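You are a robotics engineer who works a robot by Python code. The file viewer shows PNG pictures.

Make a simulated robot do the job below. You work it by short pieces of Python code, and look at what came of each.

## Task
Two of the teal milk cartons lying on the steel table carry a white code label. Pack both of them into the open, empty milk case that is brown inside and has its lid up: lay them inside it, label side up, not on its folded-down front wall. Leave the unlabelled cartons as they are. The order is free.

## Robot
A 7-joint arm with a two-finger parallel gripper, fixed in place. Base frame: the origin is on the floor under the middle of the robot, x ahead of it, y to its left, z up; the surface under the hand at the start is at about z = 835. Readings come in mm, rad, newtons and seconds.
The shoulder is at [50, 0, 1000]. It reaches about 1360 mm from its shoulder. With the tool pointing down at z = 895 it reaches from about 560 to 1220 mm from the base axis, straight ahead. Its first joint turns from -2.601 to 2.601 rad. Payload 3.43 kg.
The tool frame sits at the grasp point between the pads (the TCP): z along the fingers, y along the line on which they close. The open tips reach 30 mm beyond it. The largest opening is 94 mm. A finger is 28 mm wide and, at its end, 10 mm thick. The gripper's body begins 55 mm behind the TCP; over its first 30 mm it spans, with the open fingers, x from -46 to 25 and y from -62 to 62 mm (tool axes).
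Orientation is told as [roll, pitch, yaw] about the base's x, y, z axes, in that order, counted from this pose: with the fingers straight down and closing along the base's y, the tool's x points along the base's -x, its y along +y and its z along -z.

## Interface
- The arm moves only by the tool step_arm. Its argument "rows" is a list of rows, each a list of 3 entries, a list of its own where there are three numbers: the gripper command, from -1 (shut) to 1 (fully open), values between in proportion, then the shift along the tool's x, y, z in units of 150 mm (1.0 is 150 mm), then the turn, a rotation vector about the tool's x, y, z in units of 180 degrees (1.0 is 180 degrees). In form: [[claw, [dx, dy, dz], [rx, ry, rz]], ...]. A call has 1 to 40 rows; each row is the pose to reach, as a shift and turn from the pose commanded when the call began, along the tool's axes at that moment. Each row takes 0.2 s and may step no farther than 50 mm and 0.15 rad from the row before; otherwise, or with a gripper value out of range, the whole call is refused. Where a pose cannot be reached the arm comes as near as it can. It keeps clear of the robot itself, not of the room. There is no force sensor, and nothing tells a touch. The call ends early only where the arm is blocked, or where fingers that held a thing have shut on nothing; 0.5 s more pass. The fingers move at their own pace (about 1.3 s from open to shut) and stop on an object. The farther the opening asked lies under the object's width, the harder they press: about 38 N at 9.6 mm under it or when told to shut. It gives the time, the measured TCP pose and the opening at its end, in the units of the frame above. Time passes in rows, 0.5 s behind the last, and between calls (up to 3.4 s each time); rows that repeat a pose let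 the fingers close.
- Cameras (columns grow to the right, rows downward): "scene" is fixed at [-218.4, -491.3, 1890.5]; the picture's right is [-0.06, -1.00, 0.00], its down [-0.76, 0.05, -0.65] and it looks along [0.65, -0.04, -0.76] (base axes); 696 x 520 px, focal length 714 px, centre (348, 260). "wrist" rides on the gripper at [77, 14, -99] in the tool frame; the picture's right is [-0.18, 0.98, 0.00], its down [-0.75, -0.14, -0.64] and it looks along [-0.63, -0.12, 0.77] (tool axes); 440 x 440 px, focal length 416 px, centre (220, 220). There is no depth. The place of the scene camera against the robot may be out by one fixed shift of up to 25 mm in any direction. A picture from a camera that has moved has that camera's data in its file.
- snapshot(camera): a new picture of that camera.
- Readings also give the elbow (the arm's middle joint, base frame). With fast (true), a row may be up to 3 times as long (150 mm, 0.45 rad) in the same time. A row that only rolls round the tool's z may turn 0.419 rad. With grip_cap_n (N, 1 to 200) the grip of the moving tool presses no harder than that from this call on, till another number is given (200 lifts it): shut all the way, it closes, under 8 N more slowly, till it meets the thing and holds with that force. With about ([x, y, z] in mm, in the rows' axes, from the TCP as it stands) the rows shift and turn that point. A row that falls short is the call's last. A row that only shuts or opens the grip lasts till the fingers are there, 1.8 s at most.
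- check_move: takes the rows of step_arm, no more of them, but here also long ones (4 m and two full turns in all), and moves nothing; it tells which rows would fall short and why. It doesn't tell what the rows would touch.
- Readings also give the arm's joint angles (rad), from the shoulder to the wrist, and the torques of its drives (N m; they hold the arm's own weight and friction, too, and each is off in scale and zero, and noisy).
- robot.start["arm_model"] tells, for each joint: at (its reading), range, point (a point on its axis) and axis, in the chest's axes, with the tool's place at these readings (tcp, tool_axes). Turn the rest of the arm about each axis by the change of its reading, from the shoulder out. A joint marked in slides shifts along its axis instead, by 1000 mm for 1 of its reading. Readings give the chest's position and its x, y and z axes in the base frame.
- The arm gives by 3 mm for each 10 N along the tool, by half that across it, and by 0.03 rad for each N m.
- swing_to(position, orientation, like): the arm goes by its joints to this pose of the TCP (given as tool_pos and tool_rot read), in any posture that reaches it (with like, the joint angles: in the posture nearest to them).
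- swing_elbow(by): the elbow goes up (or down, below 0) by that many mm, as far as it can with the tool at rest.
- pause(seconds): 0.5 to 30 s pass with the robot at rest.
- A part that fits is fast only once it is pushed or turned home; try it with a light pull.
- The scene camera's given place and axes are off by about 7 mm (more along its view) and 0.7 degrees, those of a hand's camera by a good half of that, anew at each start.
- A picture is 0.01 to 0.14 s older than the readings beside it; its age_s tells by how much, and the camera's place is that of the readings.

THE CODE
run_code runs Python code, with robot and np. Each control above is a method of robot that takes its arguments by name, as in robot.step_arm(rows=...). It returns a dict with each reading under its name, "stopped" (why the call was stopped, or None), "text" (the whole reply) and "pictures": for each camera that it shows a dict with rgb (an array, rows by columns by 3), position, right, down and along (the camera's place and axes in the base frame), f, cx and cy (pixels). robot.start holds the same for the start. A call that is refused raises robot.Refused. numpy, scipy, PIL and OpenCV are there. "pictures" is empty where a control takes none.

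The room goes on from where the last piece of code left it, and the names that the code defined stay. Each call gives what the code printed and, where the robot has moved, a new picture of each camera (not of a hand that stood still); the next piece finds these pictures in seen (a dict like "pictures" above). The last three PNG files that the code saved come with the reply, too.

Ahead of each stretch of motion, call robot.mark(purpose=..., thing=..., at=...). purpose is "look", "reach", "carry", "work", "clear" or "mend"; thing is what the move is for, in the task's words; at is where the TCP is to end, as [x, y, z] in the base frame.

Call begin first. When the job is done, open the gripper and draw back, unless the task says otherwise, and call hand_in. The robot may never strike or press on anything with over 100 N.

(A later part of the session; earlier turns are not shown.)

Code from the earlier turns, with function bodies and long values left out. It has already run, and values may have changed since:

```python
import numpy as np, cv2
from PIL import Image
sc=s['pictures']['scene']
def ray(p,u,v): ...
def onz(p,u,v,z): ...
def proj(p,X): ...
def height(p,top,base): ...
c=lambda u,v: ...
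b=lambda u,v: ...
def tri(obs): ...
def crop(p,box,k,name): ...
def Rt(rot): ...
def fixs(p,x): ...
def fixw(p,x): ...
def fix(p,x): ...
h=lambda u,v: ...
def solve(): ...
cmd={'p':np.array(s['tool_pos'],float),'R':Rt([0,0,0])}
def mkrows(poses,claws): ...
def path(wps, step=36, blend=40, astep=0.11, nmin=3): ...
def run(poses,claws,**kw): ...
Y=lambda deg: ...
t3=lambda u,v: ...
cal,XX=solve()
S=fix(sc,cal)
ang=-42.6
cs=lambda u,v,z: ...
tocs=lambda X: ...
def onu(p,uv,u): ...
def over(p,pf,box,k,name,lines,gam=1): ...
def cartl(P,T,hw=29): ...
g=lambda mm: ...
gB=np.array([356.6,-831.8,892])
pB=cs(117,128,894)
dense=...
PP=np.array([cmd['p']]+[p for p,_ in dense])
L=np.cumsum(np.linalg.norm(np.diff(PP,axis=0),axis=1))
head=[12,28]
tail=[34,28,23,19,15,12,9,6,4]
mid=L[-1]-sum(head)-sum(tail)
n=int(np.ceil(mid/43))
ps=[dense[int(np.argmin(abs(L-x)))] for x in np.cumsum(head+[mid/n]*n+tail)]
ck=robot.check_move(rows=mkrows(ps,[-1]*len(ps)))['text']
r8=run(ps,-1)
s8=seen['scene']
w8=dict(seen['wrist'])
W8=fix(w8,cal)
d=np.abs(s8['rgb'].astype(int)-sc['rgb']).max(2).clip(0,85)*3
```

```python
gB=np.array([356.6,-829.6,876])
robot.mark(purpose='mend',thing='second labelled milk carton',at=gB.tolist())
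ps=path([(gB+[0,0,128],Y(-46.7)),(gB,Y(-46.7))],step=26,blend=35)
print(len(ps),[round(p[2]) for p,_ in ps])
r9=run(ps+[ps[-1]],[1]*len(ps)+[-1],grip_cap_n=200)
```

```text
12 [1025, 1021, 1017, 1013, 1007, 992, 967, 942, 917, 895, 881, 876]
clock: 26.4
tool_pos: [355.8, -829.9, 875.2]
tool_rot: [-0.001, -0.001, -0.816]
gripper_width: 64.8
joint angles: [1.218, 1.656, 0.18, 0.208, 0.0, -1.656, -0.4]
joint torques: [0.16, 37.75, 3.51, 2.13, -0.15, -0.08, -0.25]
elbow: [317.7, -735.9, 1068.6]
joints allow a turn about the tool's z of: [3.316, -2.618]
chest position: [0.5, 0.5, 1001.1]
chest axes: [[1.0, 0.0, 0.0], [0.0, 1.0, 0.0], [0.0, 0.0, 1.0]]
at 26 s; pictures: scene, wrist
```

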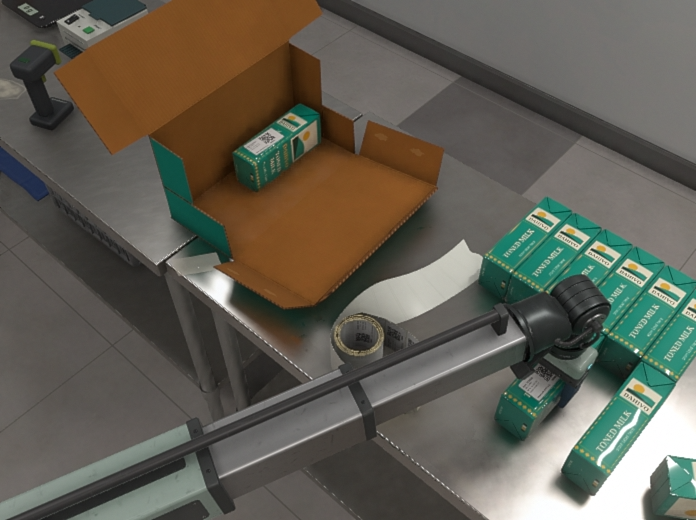

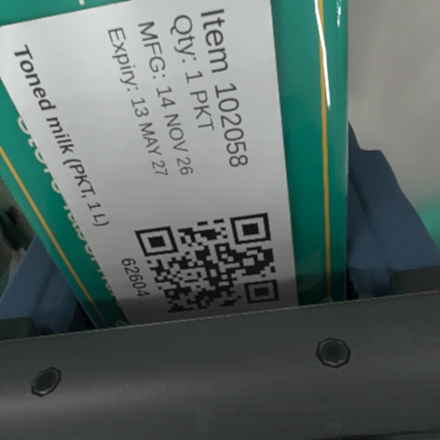

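```python
w9=seen['wrist']
t=gB+[-1.5,1.5,20]
robot.mark(purpose='carry',thing='second labelled milk carton',at=t.tolist())
r10=run(path([(t,Y(-46.7))],step=7),-1)
```

```text
clock: 27.8
tool_pos: [354.5, -828.3, 895.3]
tool_rot: [-0.001, 0.001, -0.816]
gripper_width: 64.8
joint angles: [1.218, 1.679, 0.182, 0.208, 0.0, -1.679, -0.401]
joint torques: [0.57, 51.15, 4.84, 4.05, -0.18, -0.17, -0.25]
elbow: [319.8, -735.6, 1084.0]
joints allow a turn about the tool's z of: [3.316, -2.618]
chest position: [0.6, 0.3, 1001.1]
chest axes: [[1.0, 0.0, -0.0001], [0.0, 1.0, 0.0003], [0.0001, -0.0003, 1.0]]
at 28 s; pictures: scene, wrist
```

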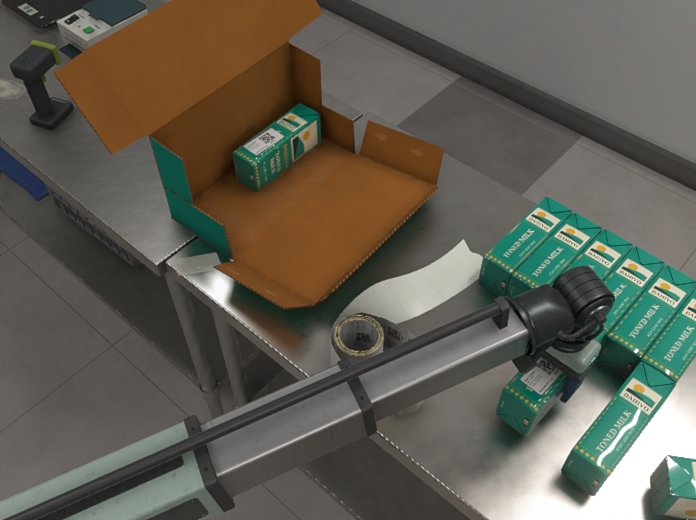

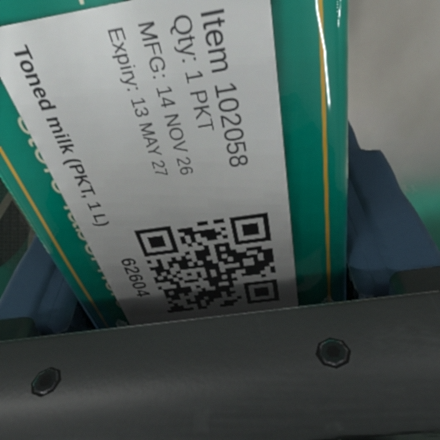

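```python
Bm=onz(S,371,377,835); print('roll',tocs(Bm),height(S,(367,354),Bm))
pB=cs(117,128,877.5)
dense=path([(gB+[-4,4,130],Y(-46.7)),(cs(121,140,1006),Y(ang)),(cs(117,128.5,895),Y(ang)),(pB,Y(ang))],step=2,blend=40,astep=.005)
PP=np.array([cmd['p']]+[p for p,_ in dense]); L=np.cumsum(np.linalg.norm(np.diff(PP,axis=0),axis=1))
head=[6,13,20,25,28,31]; tail=[31,27,24,21,19,16,13,11,8,6,4]; mid=L[-1]-sum(head)-sum(tail); n=int(np.ceil(mid/36))
ps=[dense[int(np.argmin(abs(L-x)))] for x in np.cumsum(head+[mid/n]*n+tail)]
ck=robot.check_move(rows=mkrows(ps,[-1]*len(ps)))['text']; print(len(ps),ck)
assert 'every row' in ck and height(S,(367,354),Bm)[2]<945
robot.mark(purpose='carry',thing='second labelled milk carton',at=pB.tolist())
r11=run(ps,-1); print(tocs(np.array(r11['tool_pos'])))
```

```text
roll [-35.7 529.5 835. ] [ 400.2 -542.2  905.7]
32 every row is in reach
clock: 34.4
tool_pos: [784.5, -358.1, 878.8]
tool_rot: [0.0, 0.001, -0.748]
gripper_width: 64.8
joint angles: [0.454, 1.667, 0.15, 0.171, 0.0, -1.667, 0.293]
joint torques: [-0.95, 41.9, 4.37, 3.9, -0.22, 0.16, -0.17]
elbow: [694.2, -314.9, 1070.4]
joints allow a turn about the tool's z of: [2.618, -3.142]
chest position: [0.6, 0.4, 1001.1]
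chest axes: [[1.0, 0.0, -0.0001], [0.0, 1.0, 0.0001], [0.0001, -0.0001, 1.0]]
[118.  128.  878.8]
at 34 s; pictures: scene, wrist
```

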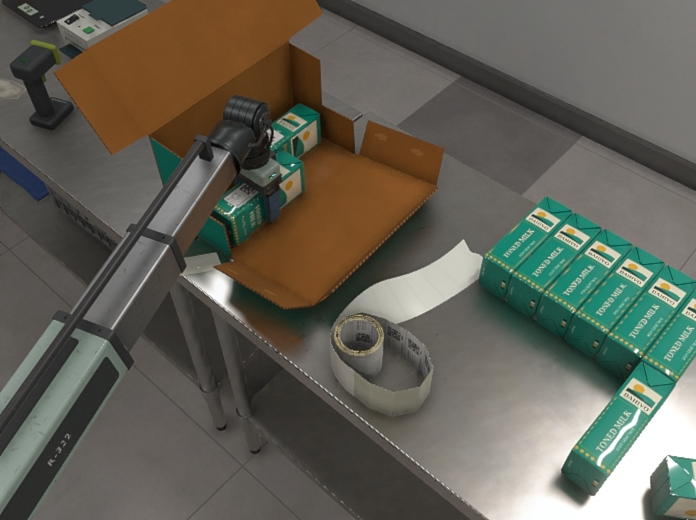

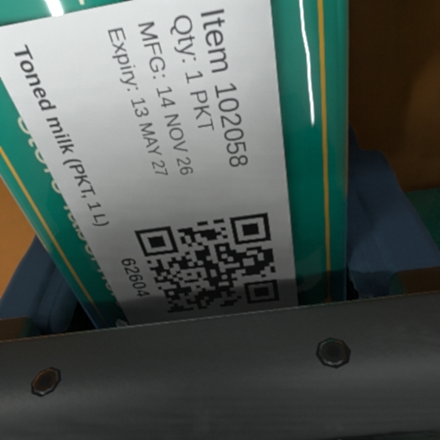

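```python
s11=seen['scene']
over(s11,S,(170,70,380,270),6,'a.png',[([cs(0,168,839),cs(368,168,839)],(0,255,255))],gam=.8)
```

```text
at 34 s; pictures: a.png
```

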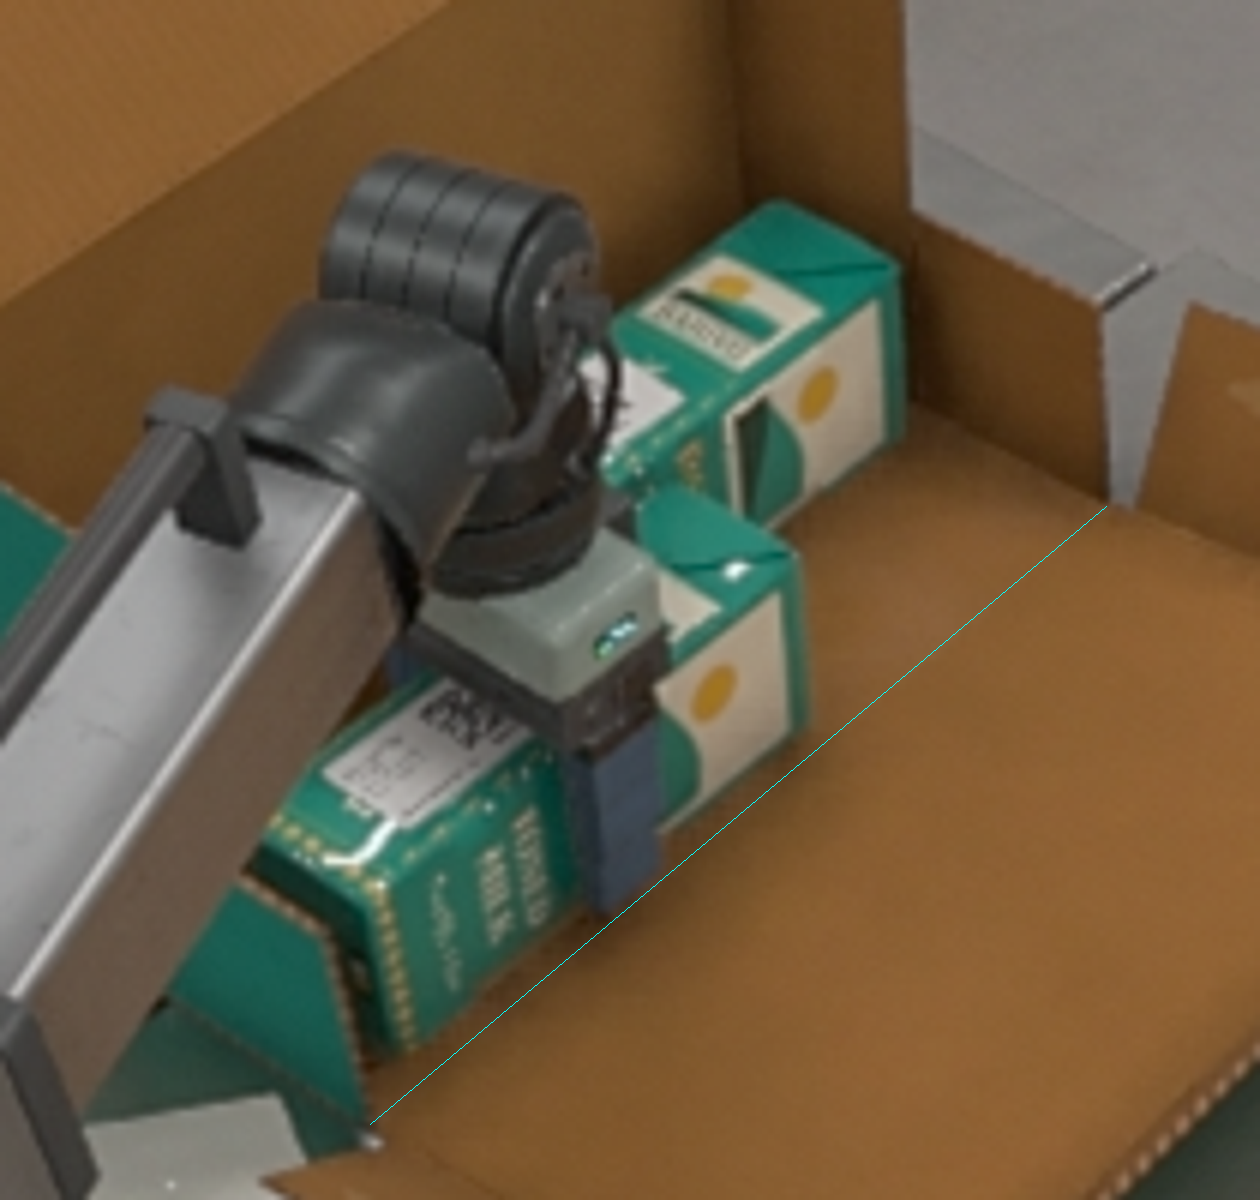

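```python
t=cs(117,132,1100)
robot.mark(purpose='clear',thing='second labelled milk carton',at=t.tolist())
ps=[(cmd['p'],cmd['R'])]+path([(t,Y(ang))],step=42)
r12=run(ps,1)
s12=seen['scene']
over(s12,S,(170,70,380,270),6,'a.png',[([cs(0,168,839),cs(368,168,839)],(0,255,255))],gam=.8)
d=np.abs(s12['rgb'].astype(int)-sc['rgb']).max(2).clip(0,85)*3
Image.fromarray(d.astype(np.uint8)).save('d.png')
```

```text
clock: 37.3
tool_pos: [781.8, -360.7, 1099.5]
tool_rot: [0.0, 0.001, -0.748]
gripper_width: 94.1
joint angles: [0.459, 1.923, 0.175, 0.194, 0.0, -1.923, 0.288]
joint torques: [0.36, 34.5, 11.46, 11.7, -0.19, -0.23, -0.3]
elbow: [698.5, -319.6, 1264.8]
joints allow a turn about the tool's z of: [2.618, -3.142]
chest position: [0.5, 0.5, 1001.1]
chest axes: [[1.0, 0.0, 0.0], [0.0, 1.0, 0.0], [0.0, 0.0, 1.0]]
at 37 s; pictures: scene, wrist, a.png, d.png
```

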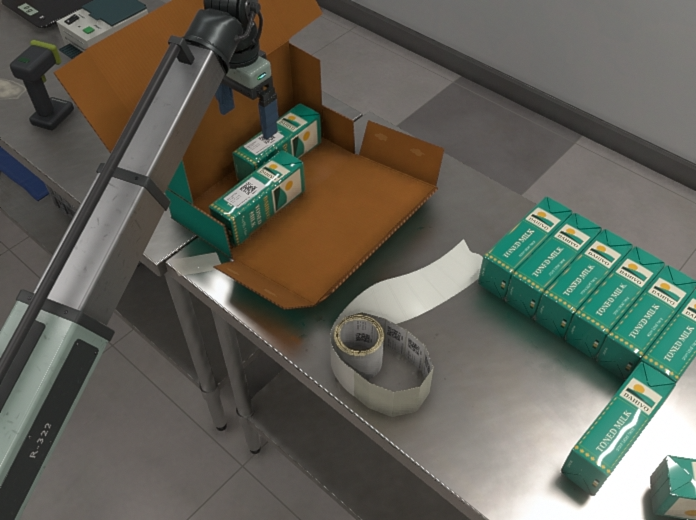

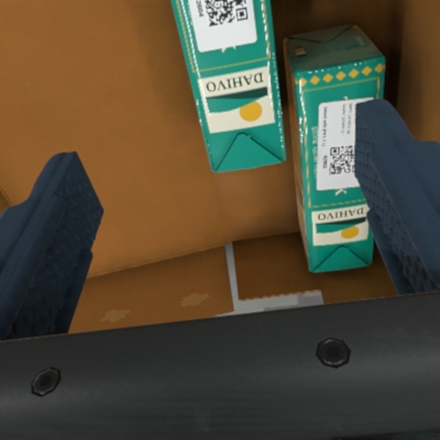

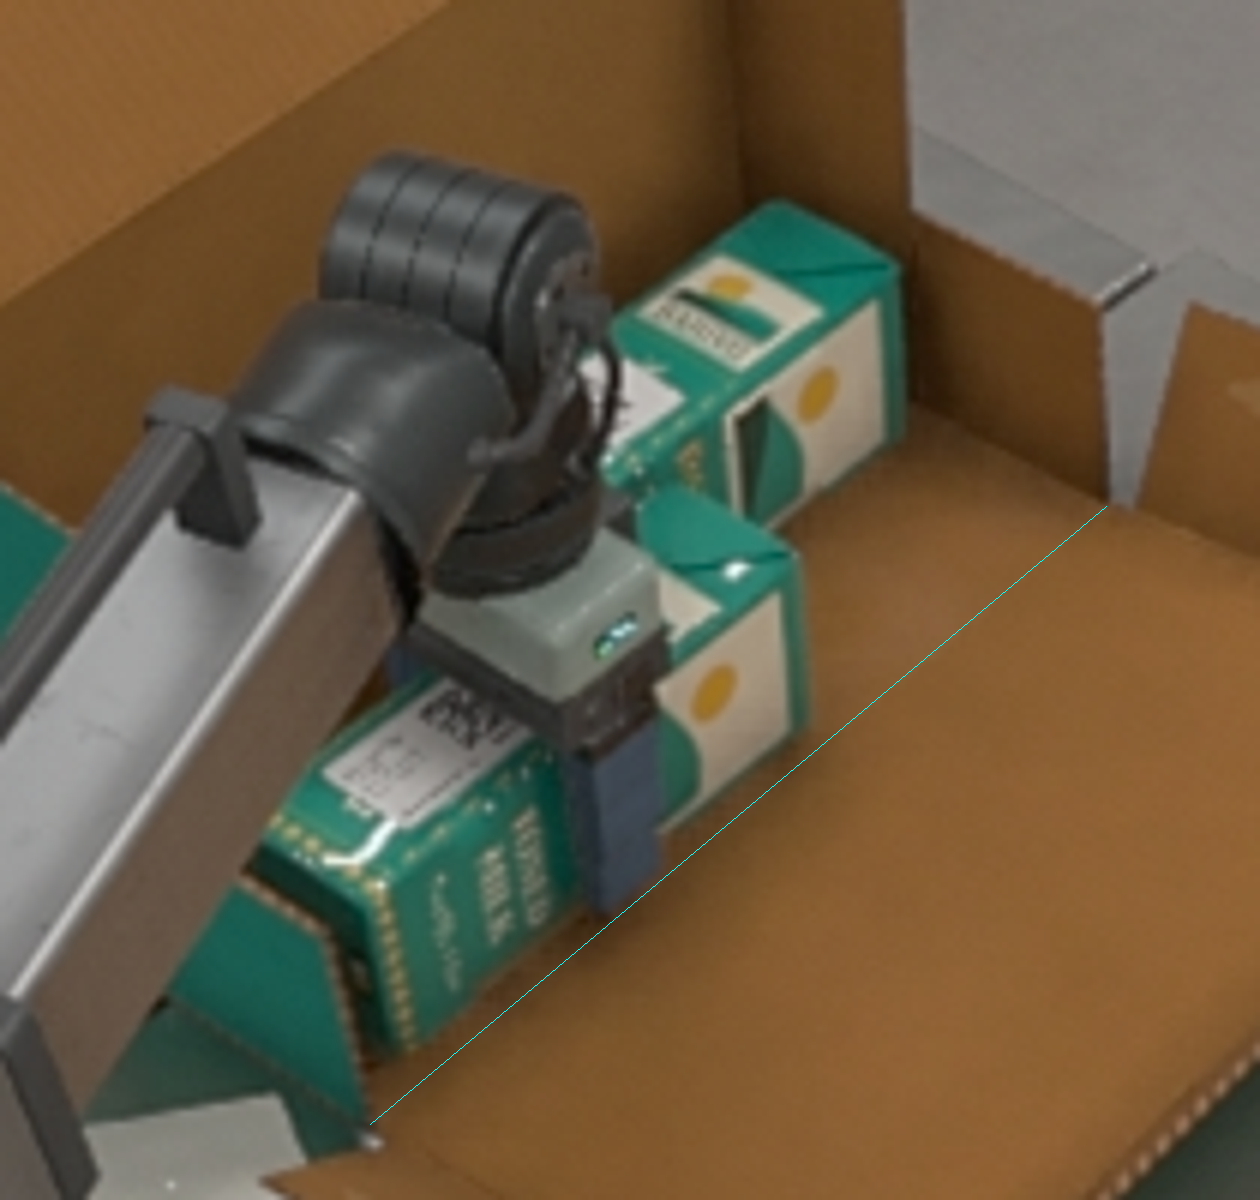

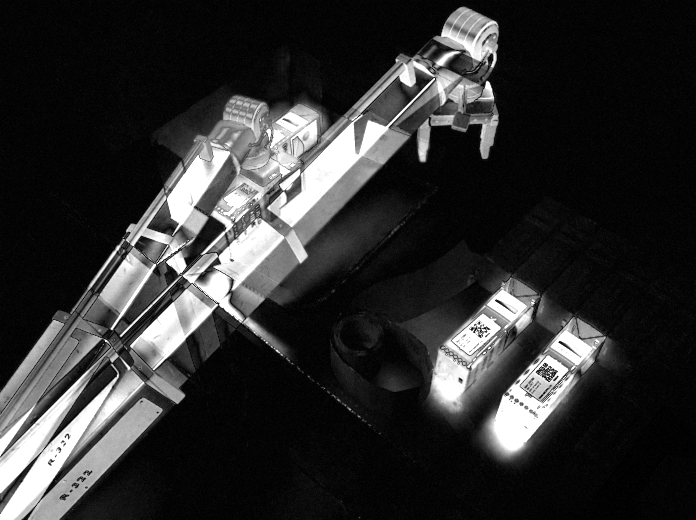

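```python
s12=seen['scene']; w12=dict(seen['wrist']); w12['T']=Rt(r12['tool_rot']); W12=fix(w12,cal)
print('front carton corner',tocs(onz(W12,212,172,919)),'fold end',tocs(onz(W12,232,242,839)))
over(s12,S,(170,70,380,270),5,'a.png',[([cs(0,168,839),cs(368,168,839)],(0,255,255))],gam=.8)
d=np.abs(s12['rgb'].astype(int)-sc['rgb']).max(2).clip(0,85)*3
Image.fromarray(d.astype(np.uint8)).save('d.png')
```

```text
front carton corner [216.5 156.4 919. ] fold end [368.1 164.8 839. ]
at 37 s; pictures: a.png, d.png
```

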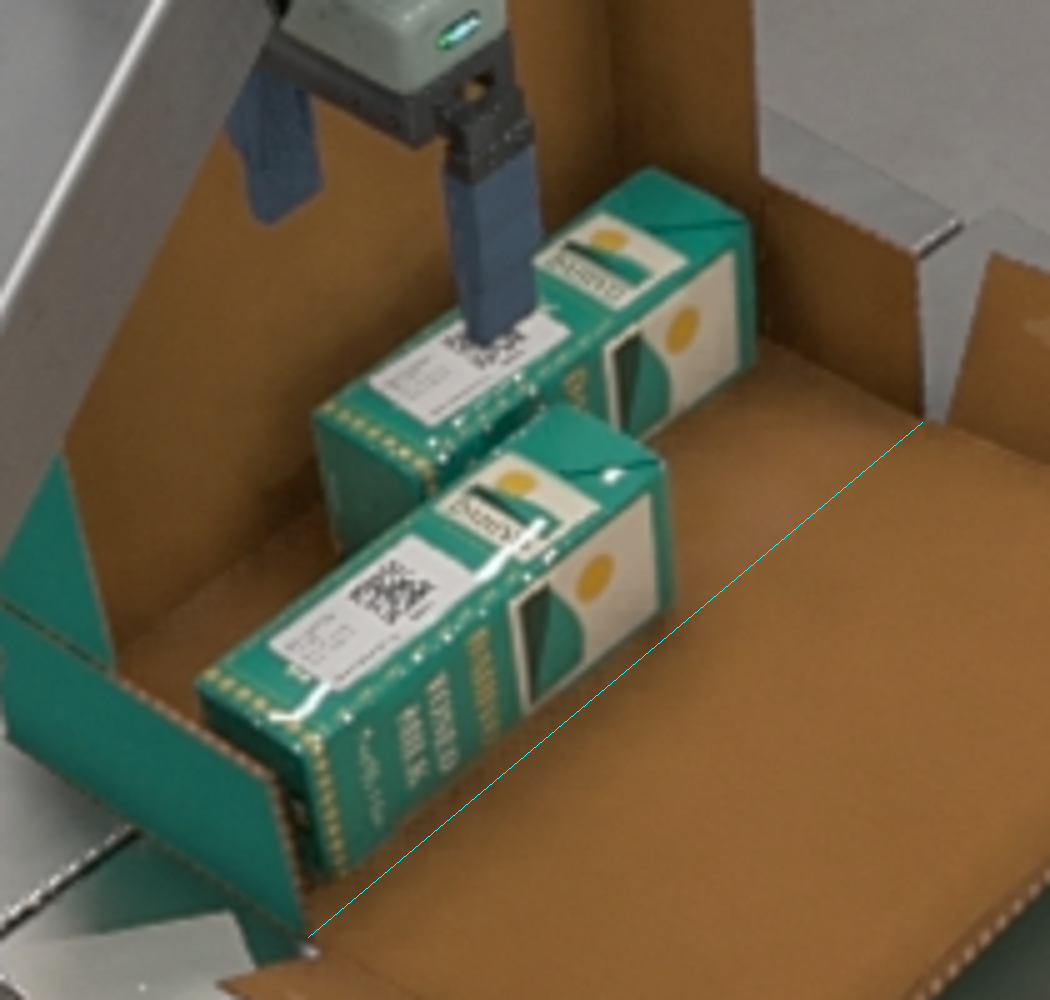

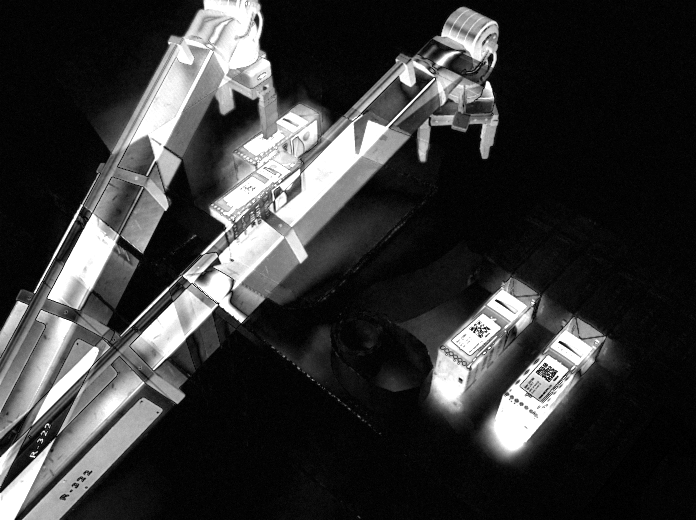

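Request:
hand_in()

```text
Handed in.
```

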